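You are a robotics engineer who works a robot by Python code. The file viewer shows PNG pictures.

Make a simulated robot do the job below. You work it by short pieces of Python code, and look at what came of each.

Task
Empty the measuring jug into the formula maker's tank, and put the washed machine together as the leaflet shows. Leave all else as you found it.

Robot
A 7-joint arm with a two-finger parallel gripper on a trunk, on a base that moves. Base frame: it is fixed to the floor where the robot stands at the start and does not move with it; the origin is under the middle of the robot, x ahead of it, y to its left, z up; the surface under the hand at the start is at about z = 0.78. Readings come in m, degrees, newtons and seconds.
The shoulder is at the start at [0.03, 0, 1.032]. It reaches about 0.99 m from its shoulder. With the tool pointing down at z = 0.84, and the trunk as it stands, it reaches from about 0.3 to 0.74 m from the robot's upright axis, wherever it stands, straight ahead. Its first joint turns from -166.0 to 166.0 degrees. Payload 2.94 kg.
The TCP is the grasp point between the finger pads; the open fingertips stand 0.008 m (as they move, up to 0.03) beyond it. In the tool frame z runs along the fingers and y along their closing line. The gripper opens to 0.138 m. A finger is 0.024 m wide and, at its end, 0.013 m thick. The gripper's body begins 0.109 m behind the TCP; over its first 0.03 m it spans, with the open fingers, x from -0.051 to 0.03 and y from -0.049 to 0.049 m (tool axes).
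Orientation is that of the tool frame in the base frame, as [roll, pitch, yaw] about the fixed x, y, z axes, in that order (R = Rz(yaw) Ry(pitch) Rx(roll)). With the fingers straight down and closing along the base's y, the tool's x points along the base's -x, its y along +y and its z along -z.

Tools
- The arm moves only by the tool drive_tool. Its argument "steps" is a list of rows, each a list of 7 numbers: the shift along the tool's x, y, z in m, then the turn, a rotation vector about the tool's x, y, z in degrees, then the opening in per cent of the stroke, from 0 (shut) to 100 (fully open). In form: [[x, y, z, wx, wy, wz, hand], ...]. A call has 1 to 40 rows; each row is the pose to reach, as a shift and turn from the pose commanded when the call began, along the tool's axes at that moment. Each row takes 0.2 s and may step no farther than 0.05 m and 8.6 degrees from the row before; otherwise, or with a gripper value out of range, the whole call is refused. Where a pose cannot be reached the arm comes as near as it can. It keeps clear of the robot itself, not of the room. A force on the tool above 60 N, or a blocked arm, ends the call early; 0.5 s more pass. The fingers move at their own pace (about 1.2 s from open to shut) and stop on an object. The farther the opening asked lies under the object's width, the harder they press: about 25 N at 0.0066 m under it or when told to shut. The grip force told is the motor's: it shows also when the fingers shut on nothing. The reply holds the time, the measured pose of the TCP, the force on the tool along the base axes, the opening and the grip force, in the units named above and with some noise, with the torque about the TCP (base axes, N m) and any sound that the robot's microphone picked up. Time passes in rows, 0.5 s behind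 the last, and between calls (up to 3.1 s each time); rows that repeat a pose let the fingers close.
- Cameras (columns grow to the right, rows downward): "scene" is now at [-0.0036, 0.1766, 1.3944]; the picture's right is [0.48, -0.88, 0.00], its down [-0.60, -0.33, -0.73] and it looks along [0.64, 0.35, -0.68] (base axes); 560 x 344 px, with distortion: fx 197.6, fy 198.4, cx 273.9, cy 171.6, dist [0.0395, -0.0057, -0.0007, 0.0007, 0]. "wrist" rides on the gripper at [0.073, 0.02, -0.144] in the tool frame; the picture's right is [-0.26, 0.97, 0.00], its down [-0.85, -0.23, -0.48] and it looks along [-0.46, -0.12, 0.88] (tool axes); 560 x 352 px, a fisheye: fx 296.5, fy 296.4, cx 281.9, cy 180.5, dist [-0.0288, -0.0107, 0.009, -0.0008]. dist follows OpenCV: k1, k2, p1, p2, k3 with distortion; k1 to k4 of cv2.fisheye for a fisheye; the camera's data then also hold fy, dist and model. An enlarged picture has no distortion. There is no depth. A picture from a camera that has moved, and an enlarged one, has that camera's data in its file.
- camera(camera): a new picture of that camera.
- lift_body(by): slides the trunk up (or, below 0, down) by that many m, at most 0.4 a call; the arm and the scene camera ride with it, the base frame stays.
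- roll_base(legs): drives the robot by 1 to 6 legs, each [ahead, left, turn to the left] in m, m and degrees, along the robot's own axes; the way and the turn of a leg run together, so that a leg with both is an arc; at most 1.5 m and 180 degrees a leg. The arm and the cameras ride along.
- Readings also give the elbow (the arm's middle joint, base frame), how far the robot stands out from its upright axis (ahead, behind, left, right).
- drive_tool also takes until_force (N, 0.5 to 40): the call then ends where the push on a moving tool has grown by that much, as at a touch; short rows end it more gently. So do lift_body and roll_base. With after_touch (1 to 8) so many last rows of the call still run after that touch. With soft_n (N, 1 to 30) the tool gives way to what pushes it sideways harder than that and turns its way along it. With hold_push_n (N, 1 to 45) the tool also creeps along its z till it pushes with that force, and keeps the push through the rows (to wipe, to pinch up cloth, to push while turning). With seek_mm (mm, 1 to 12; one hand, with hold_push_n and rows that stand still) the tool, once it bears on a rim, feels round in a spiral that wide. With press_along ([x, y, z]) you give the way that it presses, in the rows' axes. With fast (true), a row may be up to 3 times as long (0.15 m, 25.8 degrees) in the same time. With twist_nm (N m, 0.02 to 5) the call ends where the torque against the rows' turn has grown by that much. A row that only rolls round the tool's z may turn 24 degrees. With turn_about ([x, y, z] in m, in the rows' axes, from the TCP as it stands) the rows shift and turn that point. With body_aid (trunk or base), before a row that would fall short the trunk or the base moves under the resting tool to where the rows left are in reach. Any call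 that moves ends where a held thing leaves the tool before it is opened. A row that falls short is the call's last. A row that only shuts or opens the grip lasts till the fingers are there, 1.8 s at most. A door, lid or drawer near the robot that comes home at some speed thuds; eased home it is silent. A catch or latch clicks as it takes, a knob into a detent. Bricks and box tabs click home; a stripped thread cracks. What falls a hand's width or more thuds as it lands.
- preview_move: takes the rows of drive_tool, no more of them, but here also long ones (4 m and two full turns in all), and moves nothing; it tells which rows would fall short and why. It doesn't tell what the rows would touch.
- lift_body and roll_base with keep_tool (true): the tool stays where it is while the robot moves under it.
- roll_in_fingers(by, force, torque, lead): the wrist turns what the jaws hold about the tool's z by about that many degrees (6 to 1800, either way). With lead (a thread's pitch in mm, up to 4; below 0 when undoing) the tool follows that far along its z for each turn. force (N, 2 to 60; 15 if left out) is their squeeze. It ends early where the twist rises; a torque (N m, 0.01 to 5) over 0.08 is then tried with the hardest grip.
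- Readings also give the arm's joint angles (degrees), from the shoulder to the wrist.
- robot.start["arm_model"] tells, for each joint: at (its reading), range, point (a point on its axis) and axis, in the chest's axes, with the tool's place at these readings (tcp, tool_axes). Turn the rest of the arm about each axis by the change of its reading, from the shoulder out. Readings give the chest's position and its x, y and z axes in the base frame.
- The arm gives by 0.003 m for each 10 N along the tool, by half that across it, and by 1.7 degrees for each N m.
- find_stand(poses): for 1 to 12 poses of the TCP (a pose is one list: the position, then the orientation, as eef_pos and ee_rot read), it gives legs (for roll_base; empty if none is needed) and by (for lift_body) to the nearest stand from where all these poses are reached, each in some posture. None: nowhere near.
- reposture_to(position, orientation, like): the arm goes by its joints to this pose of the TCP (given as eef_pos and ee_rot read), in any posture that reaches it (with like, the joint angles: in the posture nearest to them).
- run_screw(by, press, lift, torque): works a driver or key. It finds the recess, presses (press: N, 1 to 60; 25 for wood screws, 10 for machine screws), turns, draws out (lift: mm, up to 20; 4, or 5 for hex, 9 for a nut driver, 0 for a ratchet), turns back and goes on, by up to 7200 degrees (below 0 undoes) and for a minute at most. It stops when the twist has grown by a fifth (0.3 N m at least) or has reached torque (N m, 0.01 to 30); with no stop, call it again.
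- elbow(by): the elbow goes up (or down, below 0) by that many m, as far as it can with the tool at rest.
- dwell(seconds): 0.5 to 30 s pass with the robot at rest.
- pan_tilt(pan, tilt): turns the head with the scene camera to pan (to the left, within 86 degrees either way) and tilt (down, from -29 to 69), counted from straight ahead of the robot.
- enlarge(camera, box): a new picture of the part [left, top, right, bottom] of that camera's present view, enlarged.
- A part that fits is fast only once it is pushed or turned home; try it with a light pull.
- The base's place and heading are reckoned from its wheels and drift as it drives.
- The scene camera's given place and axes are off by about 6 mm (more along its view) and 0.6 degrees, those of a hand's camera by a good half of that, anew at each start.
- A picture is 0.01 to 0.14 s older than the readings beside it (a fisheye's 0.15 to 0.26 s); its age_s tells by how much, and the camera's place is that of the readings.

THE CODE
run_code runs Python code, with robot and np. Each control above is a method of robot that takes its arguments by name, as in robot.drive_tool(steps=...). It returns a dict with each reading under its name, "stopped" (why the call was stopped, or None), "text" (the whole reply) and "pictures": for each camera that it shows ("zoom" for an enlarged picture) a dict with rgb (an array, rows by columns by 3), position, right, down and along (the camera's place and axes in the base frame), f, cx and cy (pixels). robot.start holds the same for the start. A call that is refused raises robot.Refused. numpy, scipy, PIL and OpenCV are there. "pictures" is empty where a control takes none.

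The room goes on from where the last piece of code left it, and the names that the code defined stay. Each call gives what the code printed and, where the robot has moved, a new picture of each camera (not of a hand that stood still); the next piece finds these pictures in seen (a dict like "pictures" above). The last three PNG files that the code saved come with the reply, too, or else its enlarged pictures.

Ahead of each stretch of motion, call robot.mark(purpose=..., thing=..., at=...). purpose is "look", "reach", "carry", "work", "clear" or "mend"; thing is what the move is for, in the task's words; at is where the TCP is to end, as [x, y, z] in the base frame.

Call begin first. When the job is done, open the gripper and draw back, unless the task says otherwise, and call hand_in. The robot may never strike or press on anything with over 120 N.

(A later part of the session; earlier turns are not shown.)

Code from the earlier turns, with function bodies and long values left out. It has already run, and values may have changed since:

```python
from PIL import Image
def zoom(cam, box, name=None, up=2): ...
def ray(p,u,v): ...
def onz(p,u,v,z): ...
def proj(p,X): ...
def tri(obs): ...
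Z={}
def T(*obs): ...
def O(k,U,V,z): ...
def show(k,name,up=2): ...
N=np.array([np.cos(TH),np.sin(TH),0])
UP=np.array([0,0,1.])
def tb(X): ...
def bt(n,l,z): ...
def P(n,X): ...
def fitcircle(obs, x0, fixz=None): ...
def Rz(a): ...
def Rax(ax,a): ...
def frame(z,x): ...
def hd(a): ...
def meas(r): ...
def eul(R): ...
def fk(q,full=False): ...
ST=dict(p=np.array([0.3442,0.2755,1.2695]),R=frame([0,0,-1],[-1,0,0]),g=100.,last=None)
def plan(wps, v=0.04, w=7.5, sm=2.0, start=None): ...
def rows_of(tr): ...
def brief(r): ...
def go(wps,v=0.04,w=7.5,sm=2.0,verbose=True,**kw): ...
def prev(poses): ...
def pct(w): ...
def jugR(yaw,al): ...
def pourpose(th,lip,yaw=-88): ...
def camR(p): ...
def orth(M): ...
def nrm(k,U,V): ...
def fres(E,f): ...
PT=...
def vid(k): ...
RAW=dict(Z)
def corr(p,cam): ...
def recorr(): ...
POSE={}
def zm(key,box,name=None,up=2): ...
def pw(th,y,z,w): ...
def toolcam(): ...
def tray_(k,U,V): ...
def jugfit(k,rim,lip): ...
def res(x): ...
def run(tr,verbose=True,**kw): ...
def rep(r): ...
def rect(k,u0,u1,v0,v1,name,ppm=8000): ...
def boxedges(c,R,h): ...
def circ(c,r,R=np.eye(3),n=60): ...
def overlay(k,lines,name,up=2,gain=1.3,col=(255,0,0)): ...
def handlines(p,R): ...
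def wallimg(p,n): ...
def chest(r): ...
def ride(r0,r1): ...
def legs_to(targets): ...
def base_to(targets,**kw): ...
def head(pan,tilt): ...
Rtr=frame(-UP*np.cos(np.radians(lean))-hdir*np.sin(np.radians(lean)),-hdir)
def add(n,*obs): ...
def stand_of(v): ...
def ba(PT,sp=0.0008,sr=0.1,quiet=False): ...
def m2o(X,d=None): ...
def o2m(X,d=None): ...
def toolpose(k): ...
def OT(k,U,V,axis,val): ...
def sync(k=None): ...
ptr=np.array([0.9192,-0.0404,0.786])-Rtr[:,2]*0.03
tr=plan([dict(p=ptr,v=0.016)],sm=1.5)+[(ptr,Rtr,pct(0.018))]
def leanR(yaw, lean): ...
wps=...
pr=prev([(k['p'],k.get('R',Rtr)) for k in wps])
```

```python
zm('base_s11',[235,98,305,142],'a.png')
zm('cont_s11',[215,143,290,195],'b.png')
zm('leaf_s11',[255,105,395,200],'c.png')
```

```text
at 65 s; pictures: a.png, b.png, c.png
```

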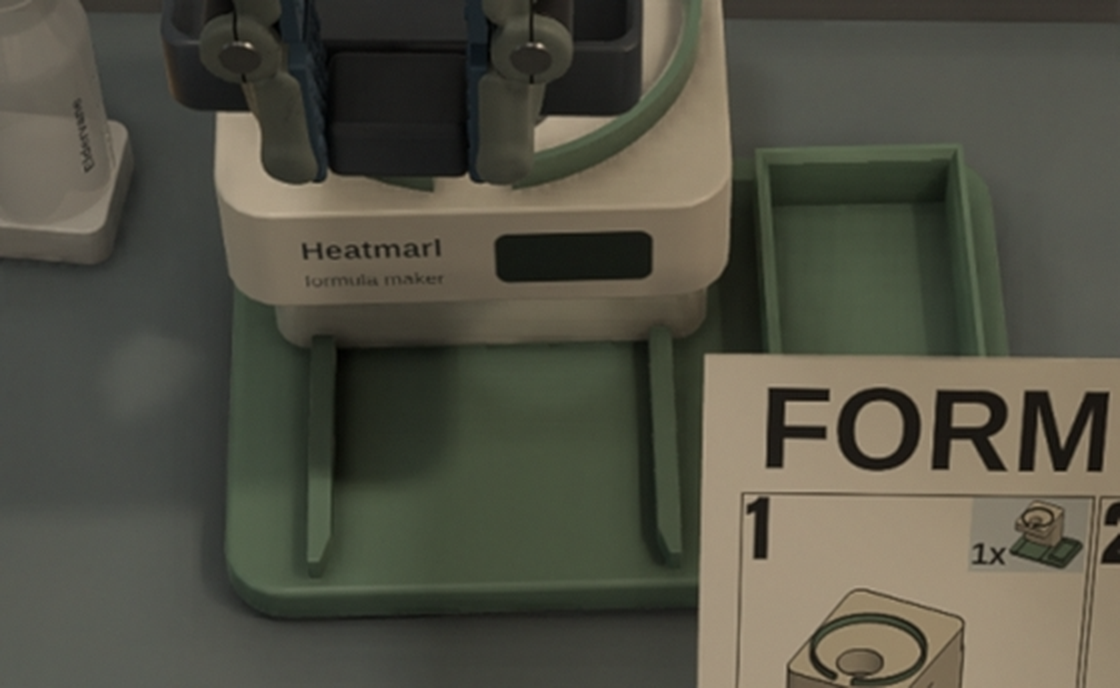

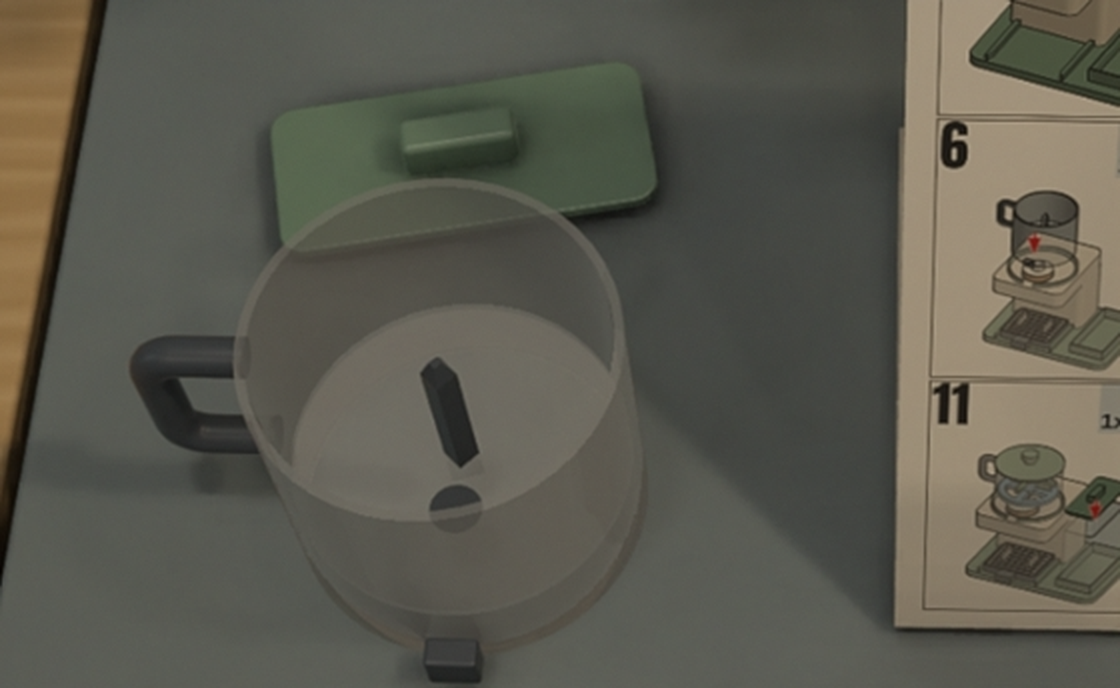

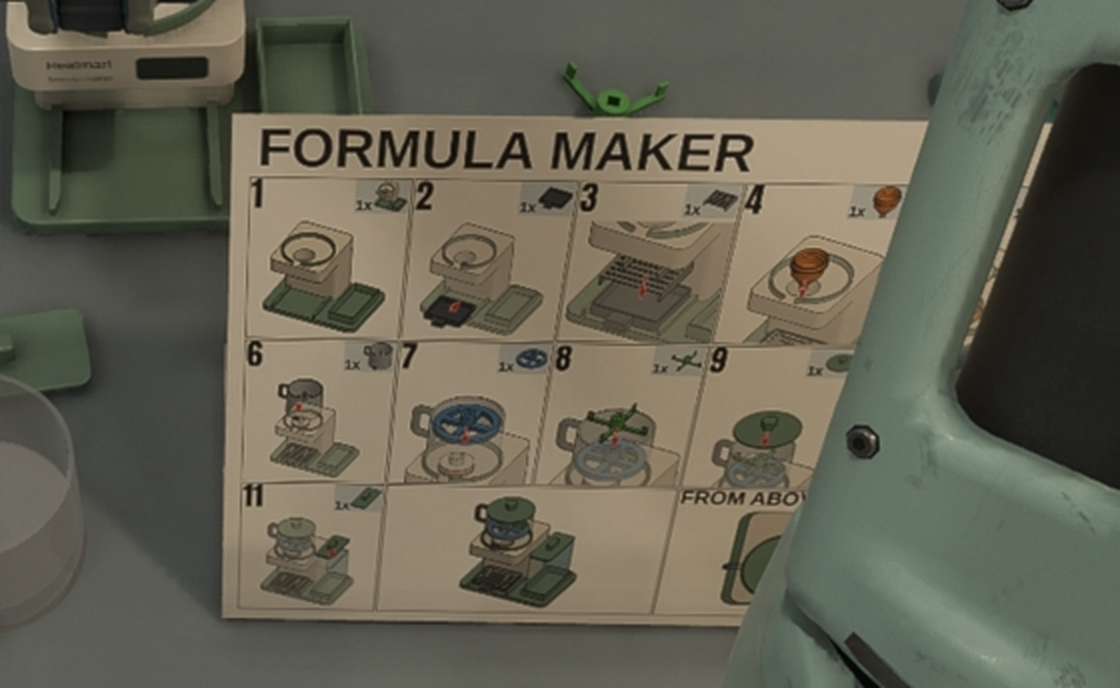

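```python
STAND=[8,11]
add('hub',) 
add('stir',('a_w11',463,465),('leaf_s11',614,100))
add('funnel',('a_w11',481,706.5)); add('cap',('a_w11',877,619)); add('lfoot',('a_w11',628,750))
add('lTL',('trayheld_w11',921,686),('base_s11',705,354)); add('lBL',('cont_s11',895,626))
add('sockBR',('a_w11',171,419),('base_s11',962,145)); add('sockBL',('base_s11',755,150))
add('sockFR',('a_w11',205,687),('fun_w7',461,795))
add('display',('base_s11',573.5,256.5))
add('shaft',('leaf_s0',85,348),('leaf_s1',228,372),('cont_s11',437,362))
add('railLB',('base_s11',324,337),('m_s8',322,431)); add('railRB',('base_s11',660,329),('m_s8',509,432))
Ew,Es,pts,DR,VE=ba(PT)
def tomap(p,d):
    q=dict(p); D=Rz(-np.degrees(d[2])); q['position']=o2m(p['position'],d)
    for a in ('right','down','along'): q[a]=D@p[a]
    return q
def recorr():
    for k in RAW: Z[k]=tomap(corr(RAW[k],vid(k)),DR[min(stand_of(vid(k)),len(DR)-1)])
def zm(key,box,name=None,up=2):
    cam='wrist' if vid(key)[0]=='w' else 'scene'
    RAW[key]=zoom(cam,[int(round(b)) for b in box],name,up); Z[key]=tomap(corr(RAW[key],cam),DR[-1]); POSE[key]=(o2m(ST['p']),Rz(-np.degrees(DR[-1][2]))@ST['R']); return Z[key]
recorr()
def M(n,l,z): return m2o(bt(n,l,z))
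def YW(a=0): return 13.5+a+np.degrees(DR[-1][2])
def OB_(k,U,V,z): return tb(O(k,U,V,z))
for n,(U,V,z) in dict(rLin=(331,532,.806),rLinb=(336,338,.806),rRin=(658,523,.806),rRinb=(649,330,.806),tipL=(315,564,.806),tipR=(674,555,.806),tipLb=(315,577,.796),tipRb=(674,568,.796),bf1=(280,617,.781),bf2=(690,608,.781),bt1=(280,591,.795),bt2=(690,583,.795),col=(490,345,.796),hf1=(270,214,.948),hf2=(675,207,.948),hb1=(280,305,.915),hb2=(675,295,.915),hl=(215,160,.948),hr=(730,160,.948)).items(): print(n,OB_('base_s11',U,V,z))
print('lid',[OB_('cont_s11',U,V,0.79) for U,V in [(270,115),(632,60),(660,200),(283,255)]])
print('tcp',tb(o2m(ST['p'])))
for k,pp in dict(trayheld_w10=[(104,250),(298,765),(815,35),(900,630),(560,867),(708,832)],trayheld_w11=[(103,248),(298,765),(815,35),(900,630),(555,868),(708,832)]).items():
    for U,V in pp:
        o,d=tray_(k,U,V); o=Rtr@o;d=Rtr@d; X=o+d*(0.801-0.8165-o[2])/d[2]; print(Rz(-176.5)@X,end='')
    print()
```

```text
wrist [-0.0008 -0.0033  0.0021] [ 0.3384 -0.1677 -0.1288] sd [0.0002 0.0005 0.0011] [0.0679 0.0724 0.0497]
scene [-0.0004  0.0059 -0.0088] [-0.1234 -0.1414 -0.0195] sd [0.0017 0.0022 0.002 ] [0.1382 0.1039 0.0937] rms 0.5510101262984433
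drift [[ 0.      0.      0.    ]
 [-0.0036  0.0007  0.0248]
 [ 0.006  -0.011   0.0038]]
outliers []
s0 [-0.     -0.0002  0.0001] [ 0.   -0.01 -0.01]
s1 [ 0.0001 -0.     -0.0001] [-0.01 -0.03 -0.02]
s11 [ 0.0001  0.0001 -0.0001] [0.02 0.04 0.06]
s8 [-0.0002  0.0002 -0.0001] [-0.01  0.   -0.03]
w0 [ 0.      0.0004 -0.0004] [-0.11 -0.01 -0.05]
w1 [ 0.0002 -0.0001  0.0003] [ 0.01 -0.06 -0.01]
w11 [-0.0002  0.0001 -0.0003] [ 0.04  0.07 -0.03]
w2 [ 0.0005 -0.0007 -0.0003] [0.   0.08 0.03]
w3 [-0.0001 -0.     -0.0002] [-0.01 -0.02  0.01]
w4 [-0.0001  0.0002 -0.    ] [-0.09  0.01 -0.03]
w5 [ 0.0001 -0.0006 -0.0001] [ 0.04 -0.06  0.03]
w7 [-0.0003 -0.0002  0.0008] [ 0.04 -0.03 -0.04]
w8 [-0.0001 -0.0003 -0.    ] [-0.05 -0.   -0.  ]
nub [0.612  0.0589 0.817 ] [ 0.6088 -0.0856  0.817 ]
green [0.6746 0.1658 0.8322] [0.6946 0.0037 0.8322]
hub [0.886  0.1241 0.8103] [ 0.8905 -0.0862  0.8103]
tNL [0.8245 0.012  0.8003] [ 0.8045 -0.1808  0.8003]
tNR [ 0.8213 -0.0849  0.7999] [ 0.7788 -0.2743  0.7999]
tFL [0.9068 0.0068 0.802 ] [ 0.8833 -0.2051  0.802 ]
tFR [ 0.9037 -0.0899  0.8005] [ 0.8577 -0.2983  0.8005]
l2BL [ 0.5832 -0.057   0.7852] [ 0.5538 -0.1915  0.7852]
l2foot [ 0.7701 -0.0139  0.7834] [ 0.7456 -0.1932  0.7834]
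lBR [0.3474 0.4709 0.7851] [0.4478 0.3768 0.7851]
cap [0.6041 0.3979 0.8014] [0.6803 0.2459 0.8014]
lfoot [0.5336 0.5147 0.783 ] [0.639  0.3759 0.783 ]
lTR [0.493  0.5039 1.0454] [0.597  0.3749 1.0454]
lTL [0.398  0.9145 1.0443] [0.6005 0.7963 1.0443]
lBL [0.2509 0.8797 0.7836] [0.4493 0.7968 0.7836]
stir [0.6891 0.7042 0.8023] [0.8345 0.5239 0.8023]
funnel [0.5472 0.6895 0.8582] [0.6931 0.5427 0.8582]
sockBR [0.7079 0.8966 0.818 ] [0.8976 0.7066 0.818 ]
sockBL [0.6903 0.9626 0.8167] [0.8959 0.7749 0.8167]
hole [0.564  1.0174 0.9488] [0.7859 0.8576 0.9488]
display [0.5235 0.9794 0.9315] [0.7377 0.8301 0.9315]
sockFR [0.5737 0.8592 0.8166] [0.7585 0.7015 0.8166]
shaft [0.2658 1.0272 0.8702] [0.4982 0.9368 0.8702]
railLB [0.5829 1.0788 0.8124] [0.8187 0.9129 0.8124]
railRB [0.6222 0.9779 0.7996] [0.8333 0.8057 0.7996]
rLin [0.7437 0.9079 0.806 ]
rLinb [0.8225 0.9108 0.806 ]
rRin [0.7484 0.8068 0.806 ]
rRinb [0.827  0.8103 0.806 ]
tipL [0.7312 0.9121 0.806 ]
tipR [0.7359 0.8017 0.806 ]
tipLb [0.7341 0.9132 0.796 ]
tipRb [0.7389 0.8016 0.796 ]
bf1 [0.73   0.9253 0.781 ]
bf2 [0.735  0.7964 0.781 ]
bt1 [0.7293 0.9239 0.795 ]
bt2 [0.7339 0.7966 0.795 ]
col [0.8293 0.8619 0.796 ]
hf1 [0.7358 0.9118 0.948 ]
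hf2 [0.7396 0.8033 0.948 ]
hb1 [0.7345 0.9123 0.915 ]
hb2 [0.7394 0.8028 0.915 ]
hl [0.7554 0.9281 0.948 ]
hr [0.7569 0.7885 0.948 ]
lid [array([0.6394, 1.0201, 0.79  ]), array([0.6645, 0.8928, 0.79  ]), array([0.6057, 0.88  , 0.79  ]), array([0.5819, 1.009 , 0.79  ])]
tcp [0.6091 0.8617 1.1259]
[ 0.0993  0.0473 -0.0155][ 0.0237  0.0485 -0.0155][ 0.0969 -0.0504 -0.0155][ 0.0205 -0.0495 -0.0155][-0.0045  0.0119 -0.0155][-0.0045 -0.0138 -0.0155]
[ 0.0995  0.0473 -0.0155][ 0.0237  0.0485 -0.0155][ 0.0969 -0.0504 -0.0155][ 0.0205 -0.0495 -0.0155][-0.0044  0.0127 -0.0155][-0.0045 -0.0138 -0.0155]
at 65 s; pictures: none, as the robot has not moved
```

```python
MY=2.3
Rin=leanR(YW(MY+0.8),5)
def cl(n): return 0.8574+(n-0.746)*np.tan(np.radians(MY))
r=go([dict(p=M(0.613,0.874,1.08),R=Rin,v=0.025),dict(p=M(0.614,0.872,0.90),v=0.03),dict(p=M(0.620,cl(0.620)+0.0003,0.8345),v=0.015)])
zm('in_w12',[140,0,400,200],'a.png')
zm('in_s12',[230,110,310,160],'b.png')
```

```text
clock: 68.4 | eef_pos: [0.4088, 0.9654, 0.8344] | ee_rot: [-180.0, -4.8, 16.3] | contact_force: [0.5, 0.1, -0.9] | wrist_torque: [-0.04, 0.0, -0.01] | opening: 0.03 | finger_force: 25.0 | joint angles: [-2.8, 55.4, 24.1, 108.0, -57.3, 25.0, -112.1] | trunk travel left (down, up): [-0.447, 0.006] | robot x, y, heading: [-0.0051, 0.6768, 14.1] | stands out: [0.558, 0.283, 0.283, 0.283] | chest position: [-0.0083, 0.6778, 1.2278]
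   cmd [0.4098 0.9628 0.8345] err [-0.001   0.0026 -0.0001] [-0.06  0.19 -0.3 ]
at 68 s; pictures: scene, wrist, a.png, b.png
```

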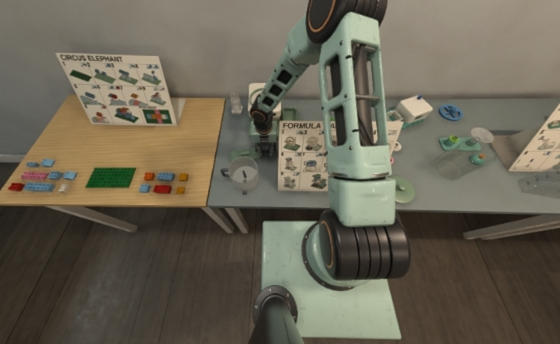

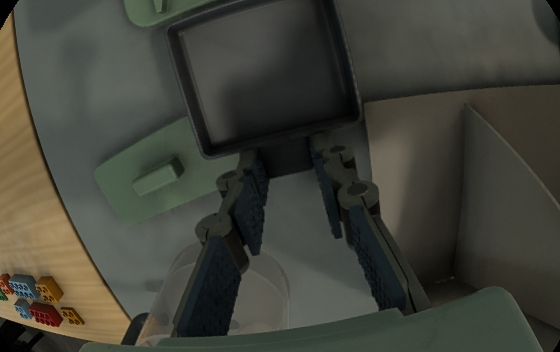

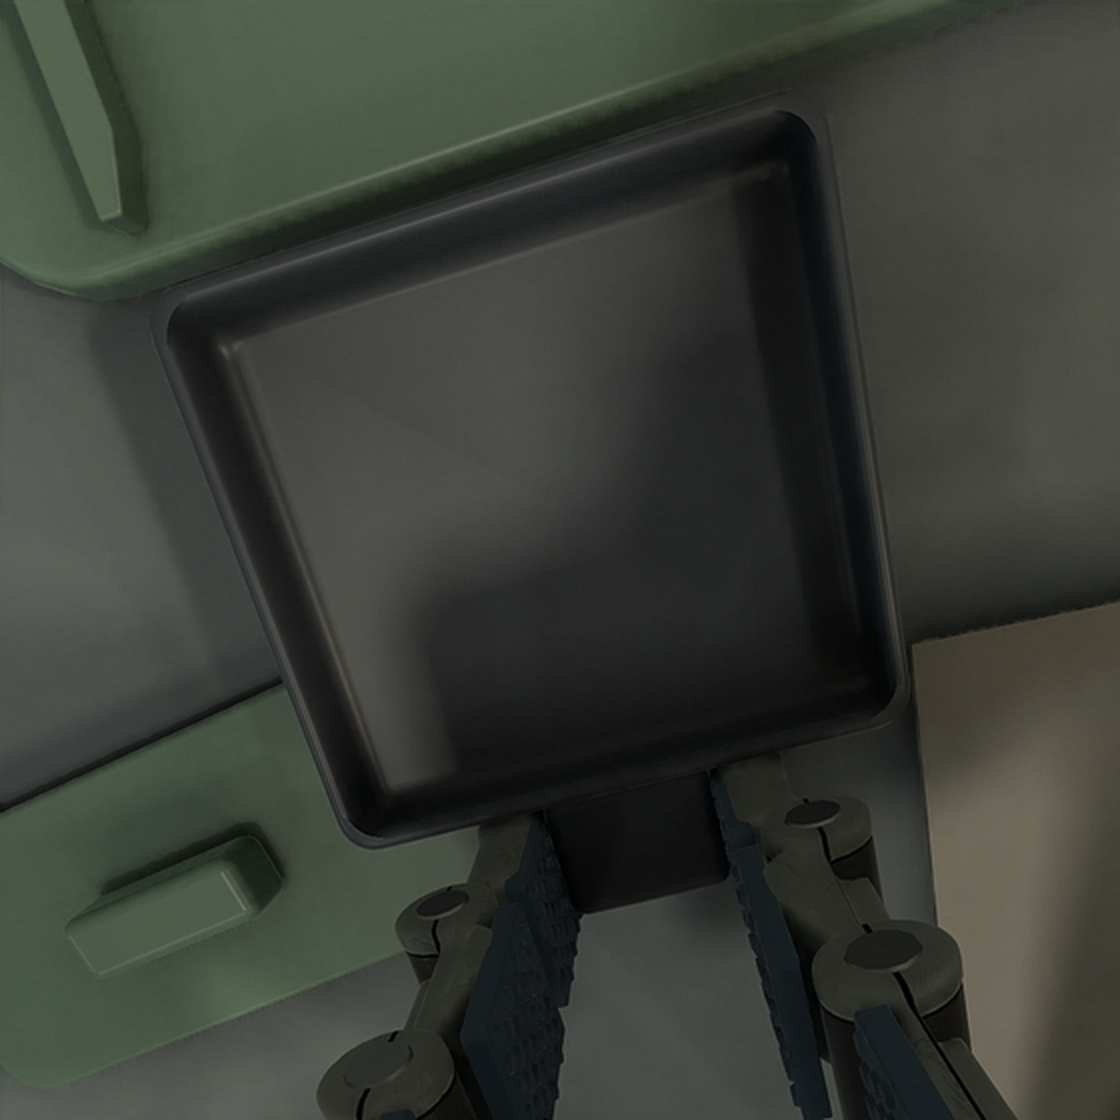

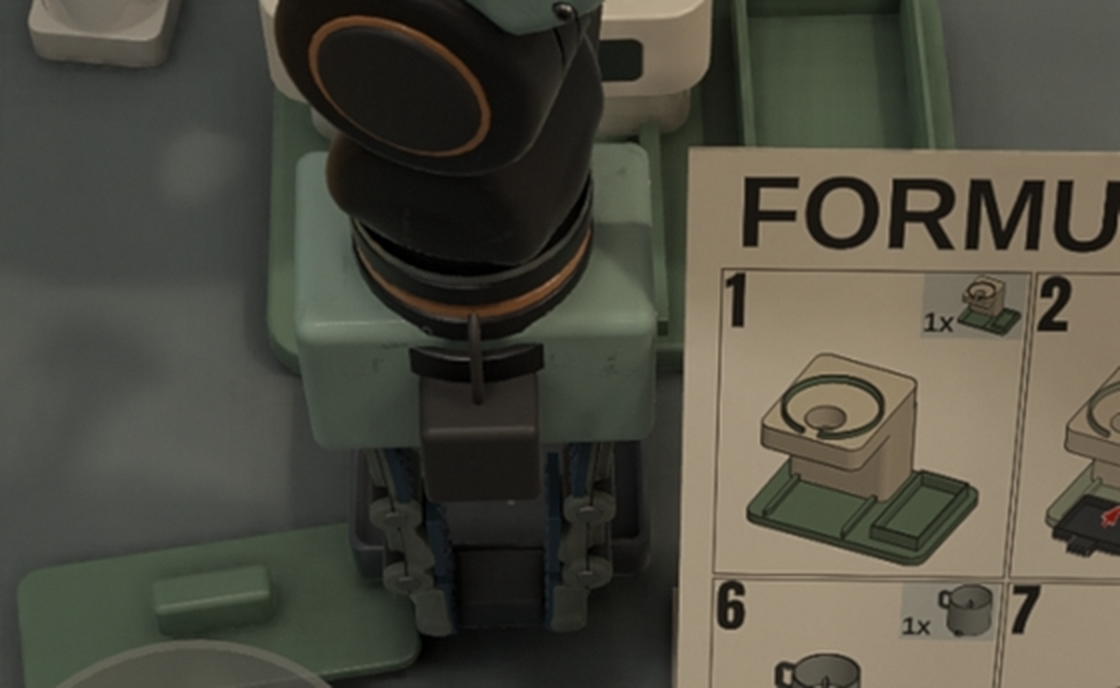

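```python
P('tipL top',T(('base_s11',315,564),('in_w12',112,220)))
P('tipL bot',T(('base_s11',315,577),('in_w12',128,238)))
P('chamf',T(('base_s11',331,532),('in_w12',112,128)))
P('tanklid handle',T(('cont_s11',458,130),('in_w12',158,916)))
zt=0.8344-0.0155
for n,(U,V,z) in dict(rin=(112,128,.806),rinb=(58,0,.806),rout=(13,0,.806),routf=(101,220,.806),tl=(152,330,zt),tl2=(338,822,zt),tr=(828,125,zt),tr2=(908,690,zt),nose1=(200,277,zt),nose2=(760,95,zt),foot=(912,645,.783)).items(): 
    X=OB_('in_w12',U,V,z); print(n,X,'off',round(X[1]-cl(X[0]),4))
```

```text
tipL top [0.4984 1.0575 0.8053] tb [0.7315 0.912  0.8053] [0.0003, 0.0003]
tipL bot [0.497  1.0575 0.8007] tb [0.7301 0.9123 0.8007] [0.0003, 0.0003]
chamf [0.5091 1.0549 0.808 ] tb [0.7413 0.9069 0.808 ] [0.0009, 0.0009]
tanklid handle [0.3844 1.069  0.8059] tb [0.6233 0.9497 0.8059] [0.0002, 0.0002]
rin [0.7415 0.9068 0.806 ] off 0.0496
rinb [0.7566 0.9082 0.806 ] off 0.0504
rout [0.758  0.9144 0.806 ] off 0.0565
routf [0.7314 0.913  0.806 ] off 0.0562
tl [0.7136 0.906  0.8189] off 0.0499
tl2 [0.6376 0.9036 0.8189] off 0.0505
tr [0.7161 0.8084 0.8189] off -0.0478
tr2 [0.6399 0.8056 0.8189] off -0.0475
nose1 [0.7182 0.8967 0.8189] off 0.0404
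nose2 [0.7212 0.8166 0.8189] off -0.0398
foot [0.6399 0.7964 0.783 ] off -0.0567
at 68 s; pictures: none, as the robot has not moved
```

```python
def slot(n,z): return M(n,cl(n)+0.0010,z)
r=go([dict(p=slot(0.628,0.836)),dict(p=slot(0.700,0.835)),dict(p=slot(0.708,0.8325)),dict(p=slot(0.708,0.826),v=0.002)],v=0.005,sm=0.5,until_force=5)
print(tb(o2m(meas(r)[0])))
zm('in_s13',[225,85,305,150],'b.png')
```

```text
clock: 73.2 | eef_pos: [0.493, 0.9859, 0.832] | ee_rot: [179.8, -5.2, 16.2] | contact_force: [-0.7, -0.4, 1.5] | wrist_torque: [-0.03, -0.04, 0.01] | opening: 0.03 | finger_force: 24.9 | joint angles: [1.8, 63.8, 30.1, 89.7, -52.0, 36.2, -126.3] | trunk travel left (down, up): [-0.448, 0.006] | robot x, y, heading: [-0.0051, 0.6768, 14.1] | stands out: [0.645, 0.283, 0.283, 0.283] | chest position: [-0.0084, 0.6777, 1.2278] | stopped in row 21: the force on the tool changed by as much as was asked; the commanded pose now lies on the row's line, as far along as the tool got
   cmd [0.4932 0.9871 0.8325] err [-0.0002 -0.0012 -0.0005] [-0.13 -0.25 -0.42]
[0.7063 0.8557 0.832 ]
at 73 s; pictures: scene, wrist, b.png
```

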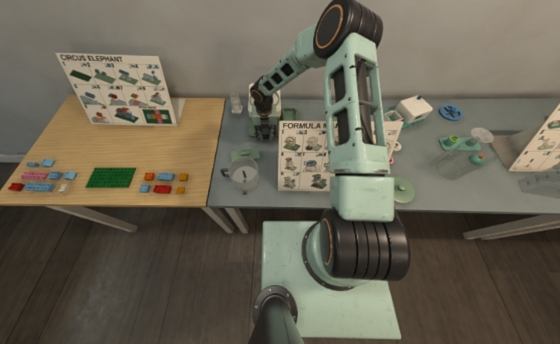

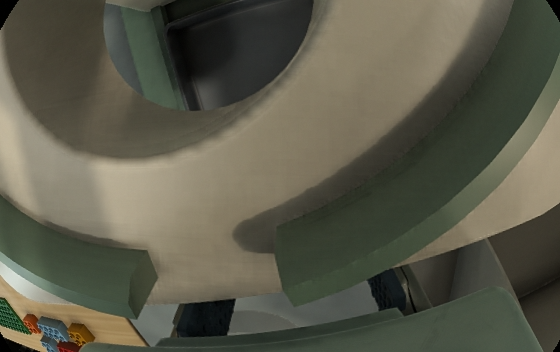

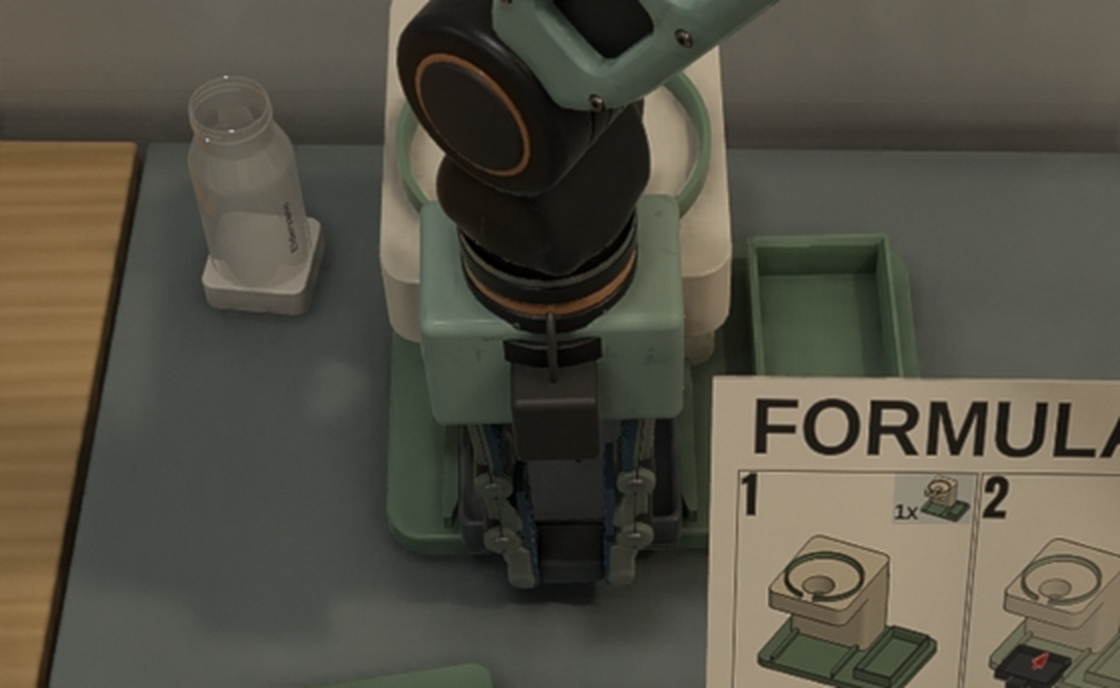

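```python
zm('top_w13',[0,0,560,352])
tip=ST['p']+ST['R'][:,2]*0.03+UP*0.0005
R2=leanR(YW(MY+0.6),16); p2=tip-R2[:,2]*0.03
MD=hd(YW(MY))
robot.mark(purpose="work", thing="drip tray", at=(p2+MD*0.021).tolist())
tr=[(ST['p'],ST['R'],pct(0.039))]+plan([dict(p=p2,R=R2,w=4)],sm=1,start=(ST['p'],ST['R'],pct(0.039)))+[(p2,R2,pct(0.018))]
r=run(tr)
r=go([dict(p=p2+MD*0.030)],v=0.003,sm=0,until_force=10)
print(tb(o2m(meas(r)[0]+meas(r)[1][:,2]*0.03)))
zm('in_s14',[225,85,305,150],'b.png')
```

```text
clock: 75.5 | eef_pos: [0.4877, 0.9856, 0.8326] | ee_rot: [-179.6, -15.6, 15.8] | contact_force: [0.6, 0.5, -0.1] | wrist_torque: [-0.01, -0.04, -0.01] | opening: 0.03 | finger_force: 25.4 | joint angles: [-10.2, 56.7, 13.8, 101.3, -65.7, 16.6, -102.8] | trunk travel left (down, up): [-0.448, 0.006] | robot x, y, heading: [-0.0051, 0.6768, 14.1] | stands out: [0.607, 0.283, 0.283, 0.283] | chest position: [-0.0084, 0.6777, 1.2278]
   cmd [0.4877 0.9855 0.832 ] err [-0.      0.0001  0.0006] [ 0.26  0.49 -0.49]
clock: 77.9 | eef_pos: [0.5045, 0.9923, 0.833] | ee_rot: [-179.8, -15.5, 16.1] | contact_force: [-2.4, -1.8, -0.8] | wrist_torque: [-0.06, 0.09, -0.03] | opening: 0.03 | finger_force: 25.2 | joint angles: [-7.1, 58.8, 17.4, 97.2, -63.4, 20.1, -108.2] | trunk travel left (down, up): [-0.448, 0.006] | robot x, y, heading: [-0.005, 0.6768, 14.1] | stands out: [0.626, 0.283, 0.283, 0.283] | chest position: [-0.0084, 0.6775, 1.2278] | stopped in row 10: the force on the tool changed by as much as was asked; the commanded pose now lies on the row's line, as far along as the tool got
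   cmd [0.505  0.9904 0.832 ] err [-0.0005  0.0019  0.001 ] [ 0.04  0.53 -0.25]
[0.7269 0.8597 0.8041]
at 78 s; pictures: scene, wrist, b.png
```

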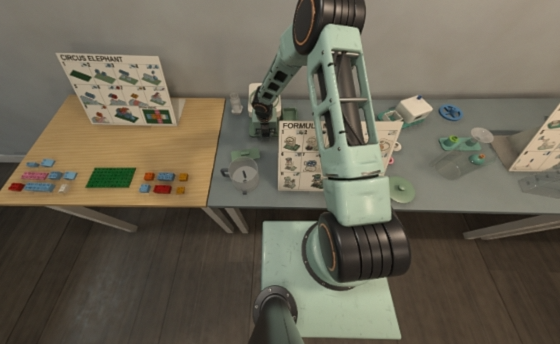

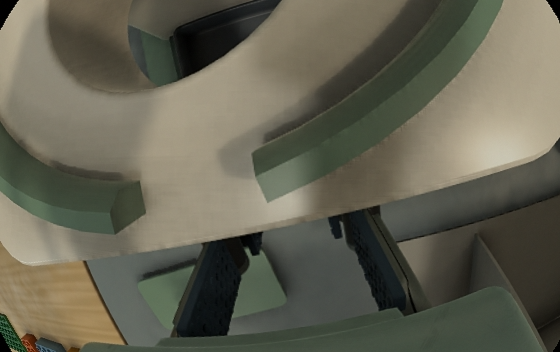

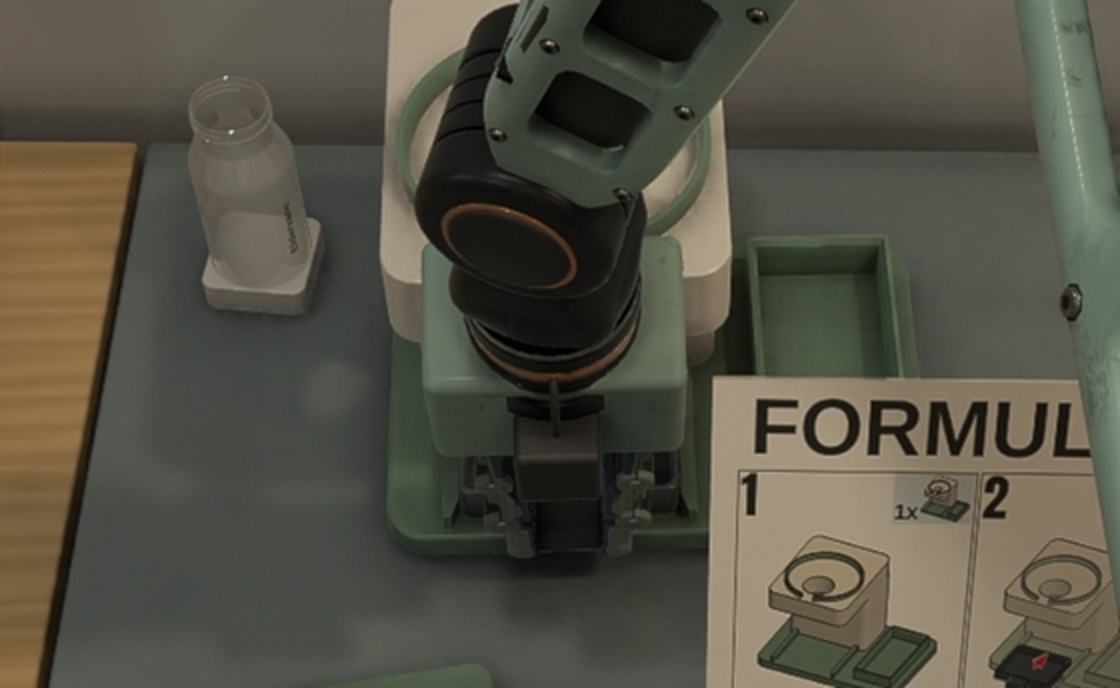

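```python
print(r['text'])
zm('gap_w14',[115,0,285,100]); 
def showg(k,name,gamma=0.6,up=2):
    im=(255*(Z[k]['rgb']/255.)**gamma).astype(np.uint8); im=Image.fromarray(im); im.resize((im.width*up, im.height*up), Image.LANCZOS).save(name)
showg('gap_w14','a.png')
zm('top_w14',[0,0,520,280],'b.png')
zm('tray_s14',[245,115,290,143]); showg('tray_s14','c.png')
```

```text
clock: 77.9
eef_pos: [0.5045, 0.9923, 0.833]
ee_rot: [-179.8, -15.5, 16.1]
contact_force: [-2.4, -1.8, -0.8]
wrist_torque: [-0.06, 0.09, -0.03]
opening: 0.03
finger_force: 25.2
joint angles: [-7.1, 58.8, 17.4, 97.2, -63.4, 20.1, -108.2]
elbow: [0.3209, 0.8122, 1.3864]
joints allow a turn about the tool's z of: [360.0, -70.0]
trunk travel left (down, up): [-0.448, 0.006]
robot x, y, heading: [-0.005, 0.6768, 14.1]
stands out: [0.626, 0.283, 0.283, 0.283]
chest position: [-0.0084, 0.6775, 1.2278]
chest axes: [[0.9698, 0.2441, 0.0002], [-0.2441, 0.9698, 0.0003], [-0.0002, -0.0003, 1.0]]
head pan, tilt: [0.1, 61.9]
stopped in row 10: the force on the tool changed by as much as was asked; the commanded pose now lies on the row's line, as far along as the tool got
at 78 s; pictures: a.png, b.png, c.png
```

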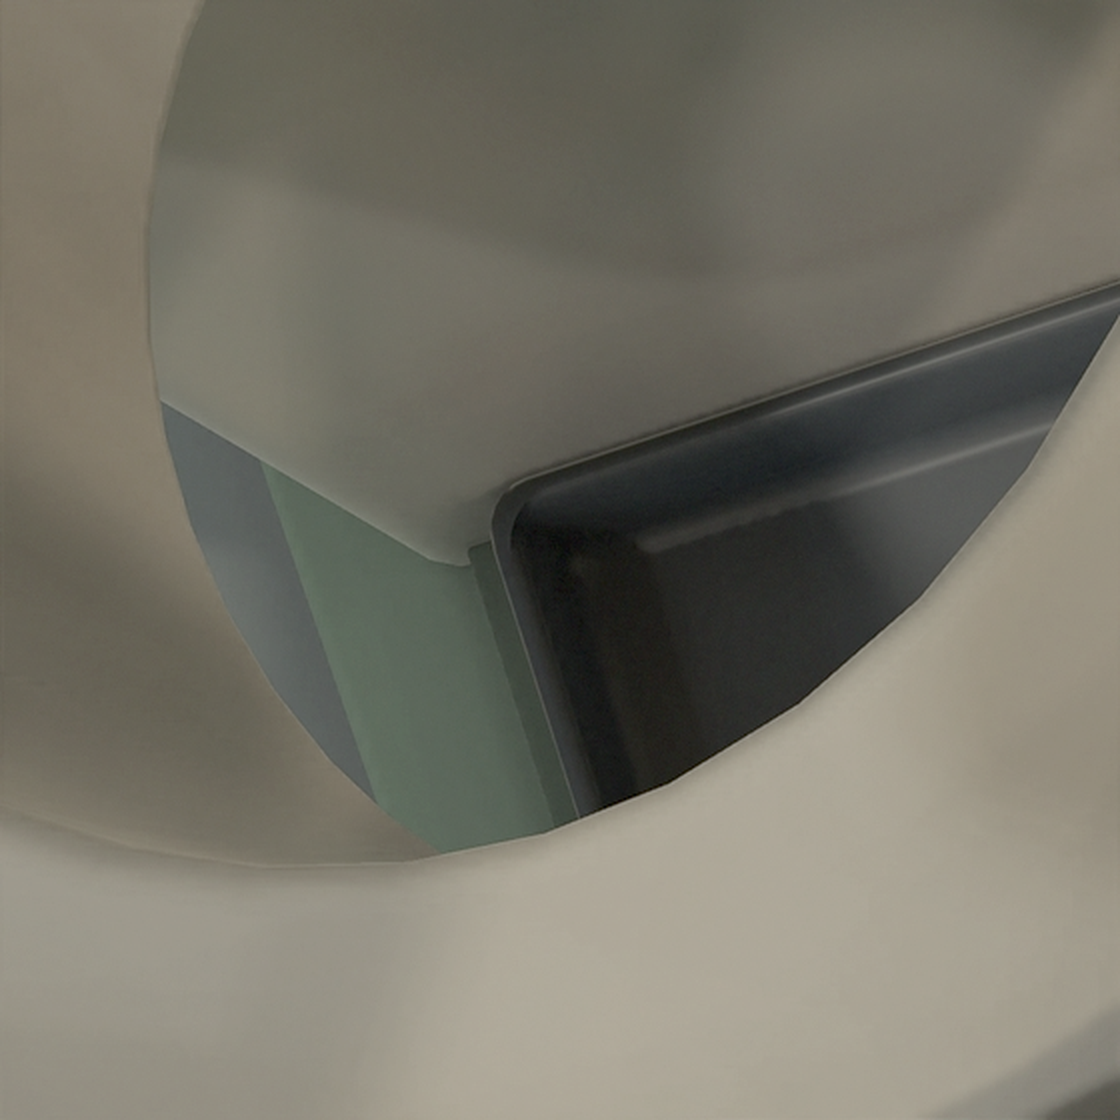

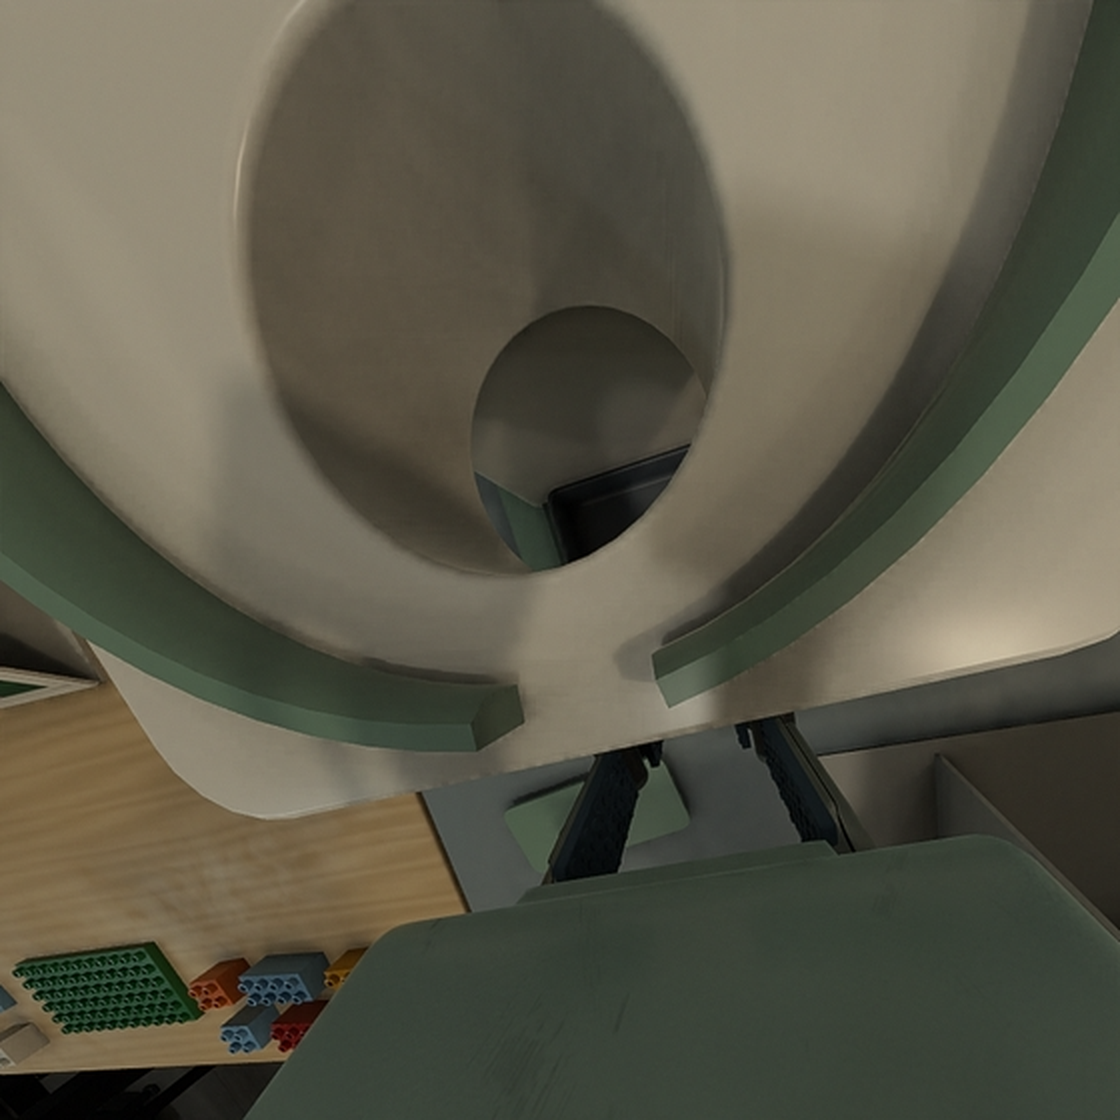

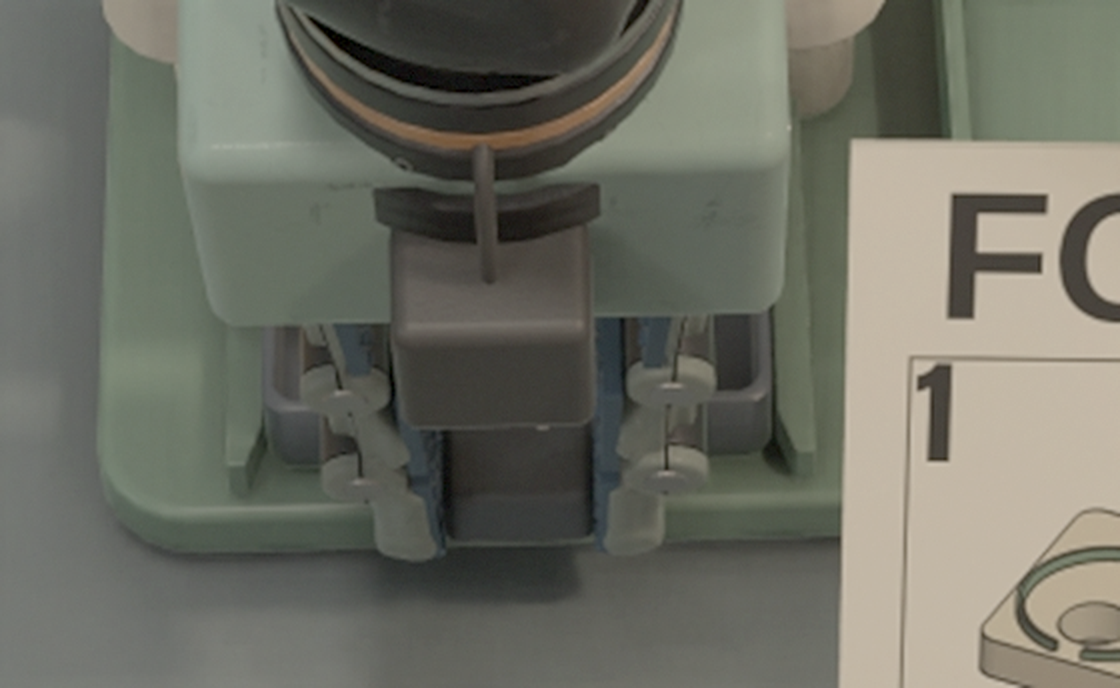

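```python
print('rail end',OB_('gap_w14',490,541,0.8065),'col foot',OB_('gap_w14',466,566,0.7965),'nose',OB_('gap_w14',535,477,0.8165),OB_('gap_w14',1100,290,0.8165))
show('top_w13','a.png'); show('top_w11' if 'top_w11' in Z else 'trayheld_w11','b.png',1)
print('handle end',OB_('tray_s14',520,541,0.7965),'base front',OB_('tray_s14',300,551,0.781),OB_('tray_s14',750,540,0.781))
```

```text
rail end [0.8238 0.9157 0.8065] col foot [0.8258 0.9237 0.7965] nose [0.8248 0.9046 0.8165] [0.8275 0.8389 0.8165]
handle end [0.7221 0.8568 0.7965] base front [0.7311 0.9018 0.781 ] [0.7349 0.8116 0.781 ]
at 78 s; pictures: a.png, b.png
```

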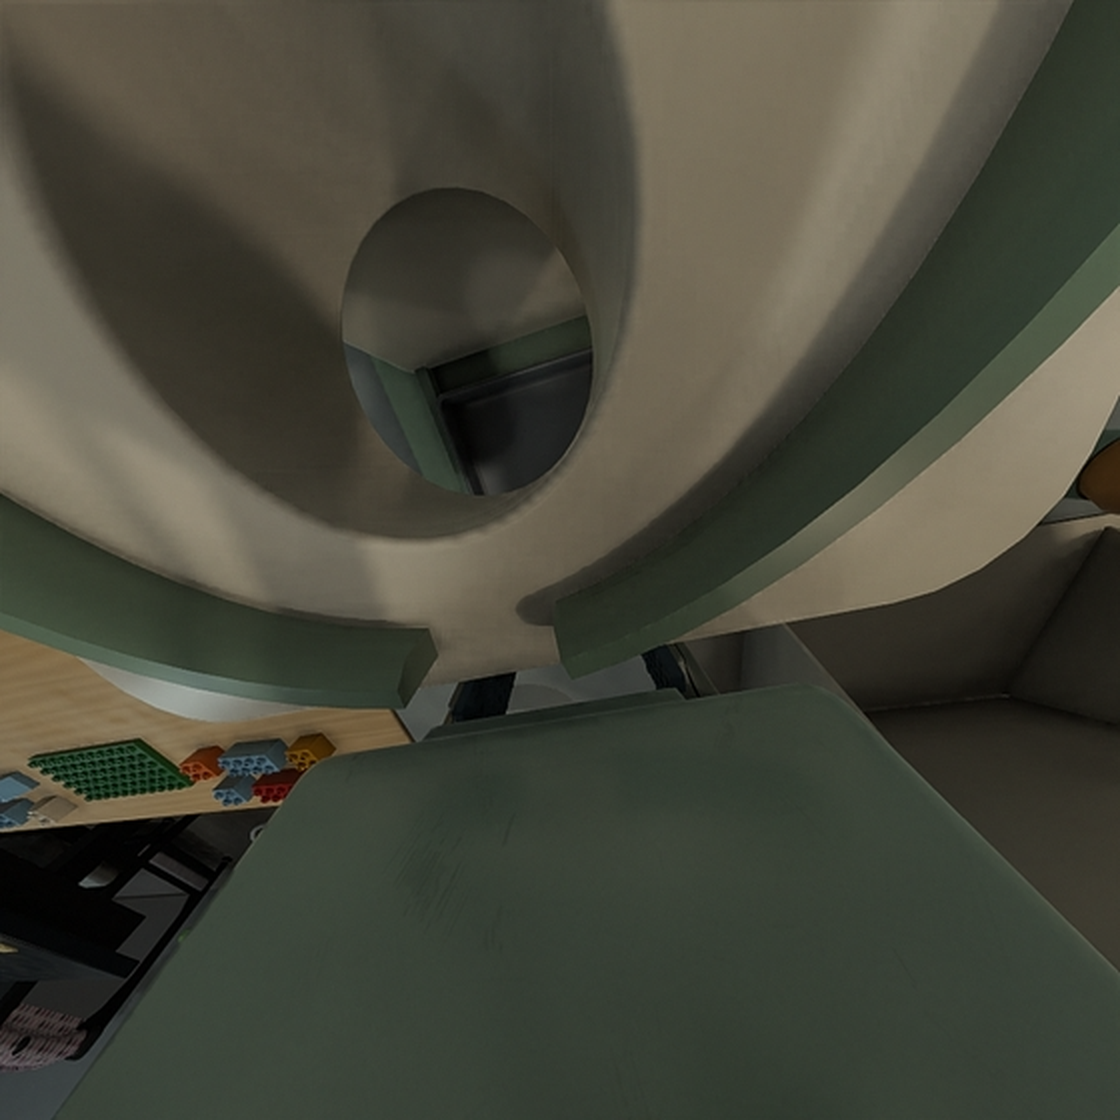

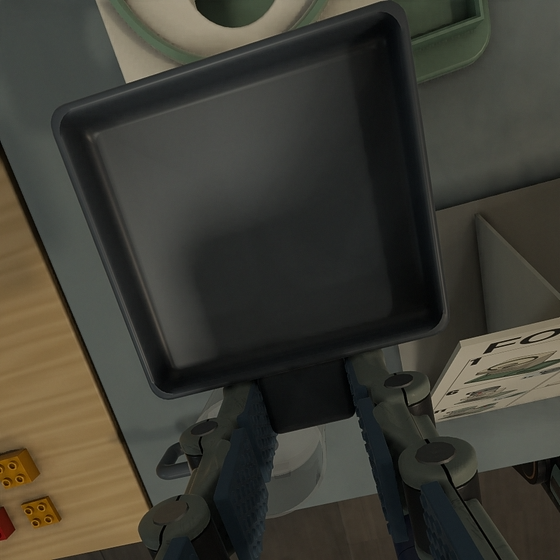

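```python
print('before push: col',OB_('top_w13',510,342,0.7965),'nose',OB_('top_w13',520,369,0.8165))
hole14=('top_w14',[(255,120),(243,230),(262,350),(315,465),(400,548),(520,577),(640,535),(705,425),(730,290),(712,160),(665,55)])
hole13=('top_w13',[(20,140),(80,320),(170,440),(300,522),(420,543),(540,498),(610,390),(638,220),(625,80)])
ringo14=('top_w14',[(0,582),(100,645),(200,694),(300,728),(400,748),(476,751),(670,708),(760,657),(850,590),(950,500),(1050,390),(1118,305)])
ringo13=('top_w13',[(0,616),(100,660),(200,688),(300,704),(403,708),(568,677),(700,622),(800,563),(900,492),(1000,408),(1118,288)])
ringo11=('trayheld_w11',[(218,0),(250,50),(300,97),(350,125)])
ringo11b=('a_w11',[(0,388),(45,440),(72,510),(77,580),(62,660)])
for n,o,x0 in (('hole',[hole13,hole14],[.564,1.017,.948,.025]),('ringo',[ringo13,ringo14],[.58,1.02,.958,.062]),('ringo all',[ringo13,ringo14,ringo11,ringo11b],[.58,1.02,.958,.062])):
    x,e=fitcircle(o,x0); print(n,tb(x[:3]),x[3],e)
P('notchL out top',T(('top_w13',403,708),('top_w14',476,751)));P('notchL in top',T(('top_w13',398,679),('top_w14',471,724)));P('notchL in bot',T(('top_w13',430,629),('top_w14',517,686)))
P('notchR out top',T(('top_w13',568,677),('top_w14',670,708)));P('notchR in top',T(('top_w13',558,652),('top_w14',658,682)))
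ph=ST['p'].copy()
r=go([dict(p=ph-MD*0.004)],v=0.001,sm=0,until_force=5)
```

```text
before push: col [0.826  0.8643 0.7965] nose [0.8073 0.8602 0.8165]
hole [0.782  0.8585 0.9529] 0.024219980092324806 0.00083
ringo [0.807  0.8616 0.9583] 0.06714597994399865 0.00056
ringo all [0.8051 0.8603 0.9594] 0.06450292817054398 0.00086
notchL out top [0.5172 1.0182 0.9592] tb [0.7406 0.8693 0.9592] [0.0, 0.0]
notchL in top [0.5195 1.0197 0.9572] tb [0.7432 0.8702 0.9572] [0.0002, 0.0002]
notchL in bot [0.5226 1.0179 0.9511] tb [0.7458 0.8677 0.9511] [0.0, 0.0]
notchR out top [0.5228 0.9976 0.9586] tb [0.7413 0.848  0.9586] [0.0008, 0.0008]
notchR in top [0.5253 0.9989 0.9574] tb [0.744  0.8487 0.9574] [0.0006, 0.0006]
clock: 79.1 | eef_pos: [0.5005, 0.9898, 0.8312] | ee_rot: [-179.8, -15.7, 16.2] | contact_force: [0.1, 0.4, -0.3] | wrist_torque: [-0.01, 0.03, -0.02] | opening: 0.03 | finger_force: 25.2 | joint angles: [-7.8, 58.3, 16.5, 98.2, -64.0, 19.3, -107.0] | trunk travel left (down, up): [-0.448, 0.006] | robot x, y, heading: [-0.0051, 0.6768, 14.1] | stands out: [0.622, 0.283, 0.283, 0.283] | chest position: [-0.0083, 0.6777, 1.2278]
   cmd [0.5012 0.9893 0.832 ] err [-0.0007  0.0005 -0.0008] [ 0.1   0.34 -0.15]
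at 79 s; pictures: scene, wrist
```

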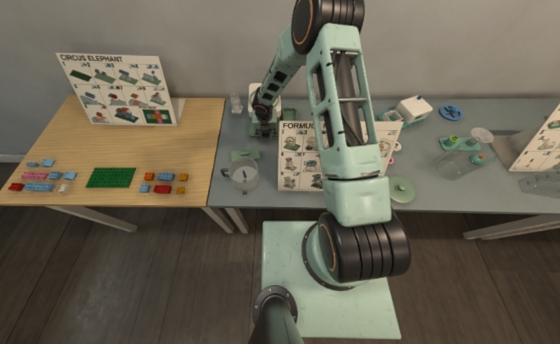

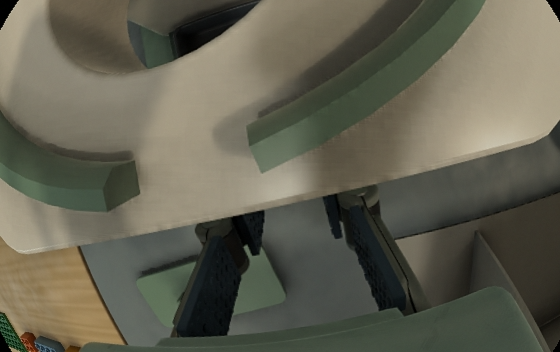

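```python
r=go([dict(p=ph+MD*0.005)],v=0.0012,sm=0,until_force=16)
print(tb(o2m(meas(r)[0]+meas(r)[1][:,2]*0.03)))
zm('gap_w15',[115,0,285,100]); showg('gap_w15','a.png',up=1)
zm('in_s15',[225,85,305,150],'b.png')
```

```text
clock: 81.0 | eef_pos: [0.5049, 0.99, 0.8324] | ee_rot: [-179.9, -15.4, 16.1] | contact_force: [-12.2, -4.2, 4.0] | wrist_torque: [-0.04, 0.04, 0.0] | opening: 0.03 | finger_force: 24.7 | joint angles: [-6.6, 59.2, 18.2, 96.6, -62.8, 21.0, -109.3] | trunk travel left (down, up): [-0.448, 0.006] | robot x, y, heading: [-0.0052, 0.6767, 14.1] | stands out: [0.627, 0.283, 0.283, 0.283] | chest position: [-0.0112, 0.6777, 1.2276]
   cmd [0.5099 0.9918 0.832 ] err [-0.005  -0.0018  0.0004] [-0.08  0.6  -0.28]
[0.7268 0.8573 0.8035]
at 81 s; pictures: scene, wrist, a.png, b.png
```

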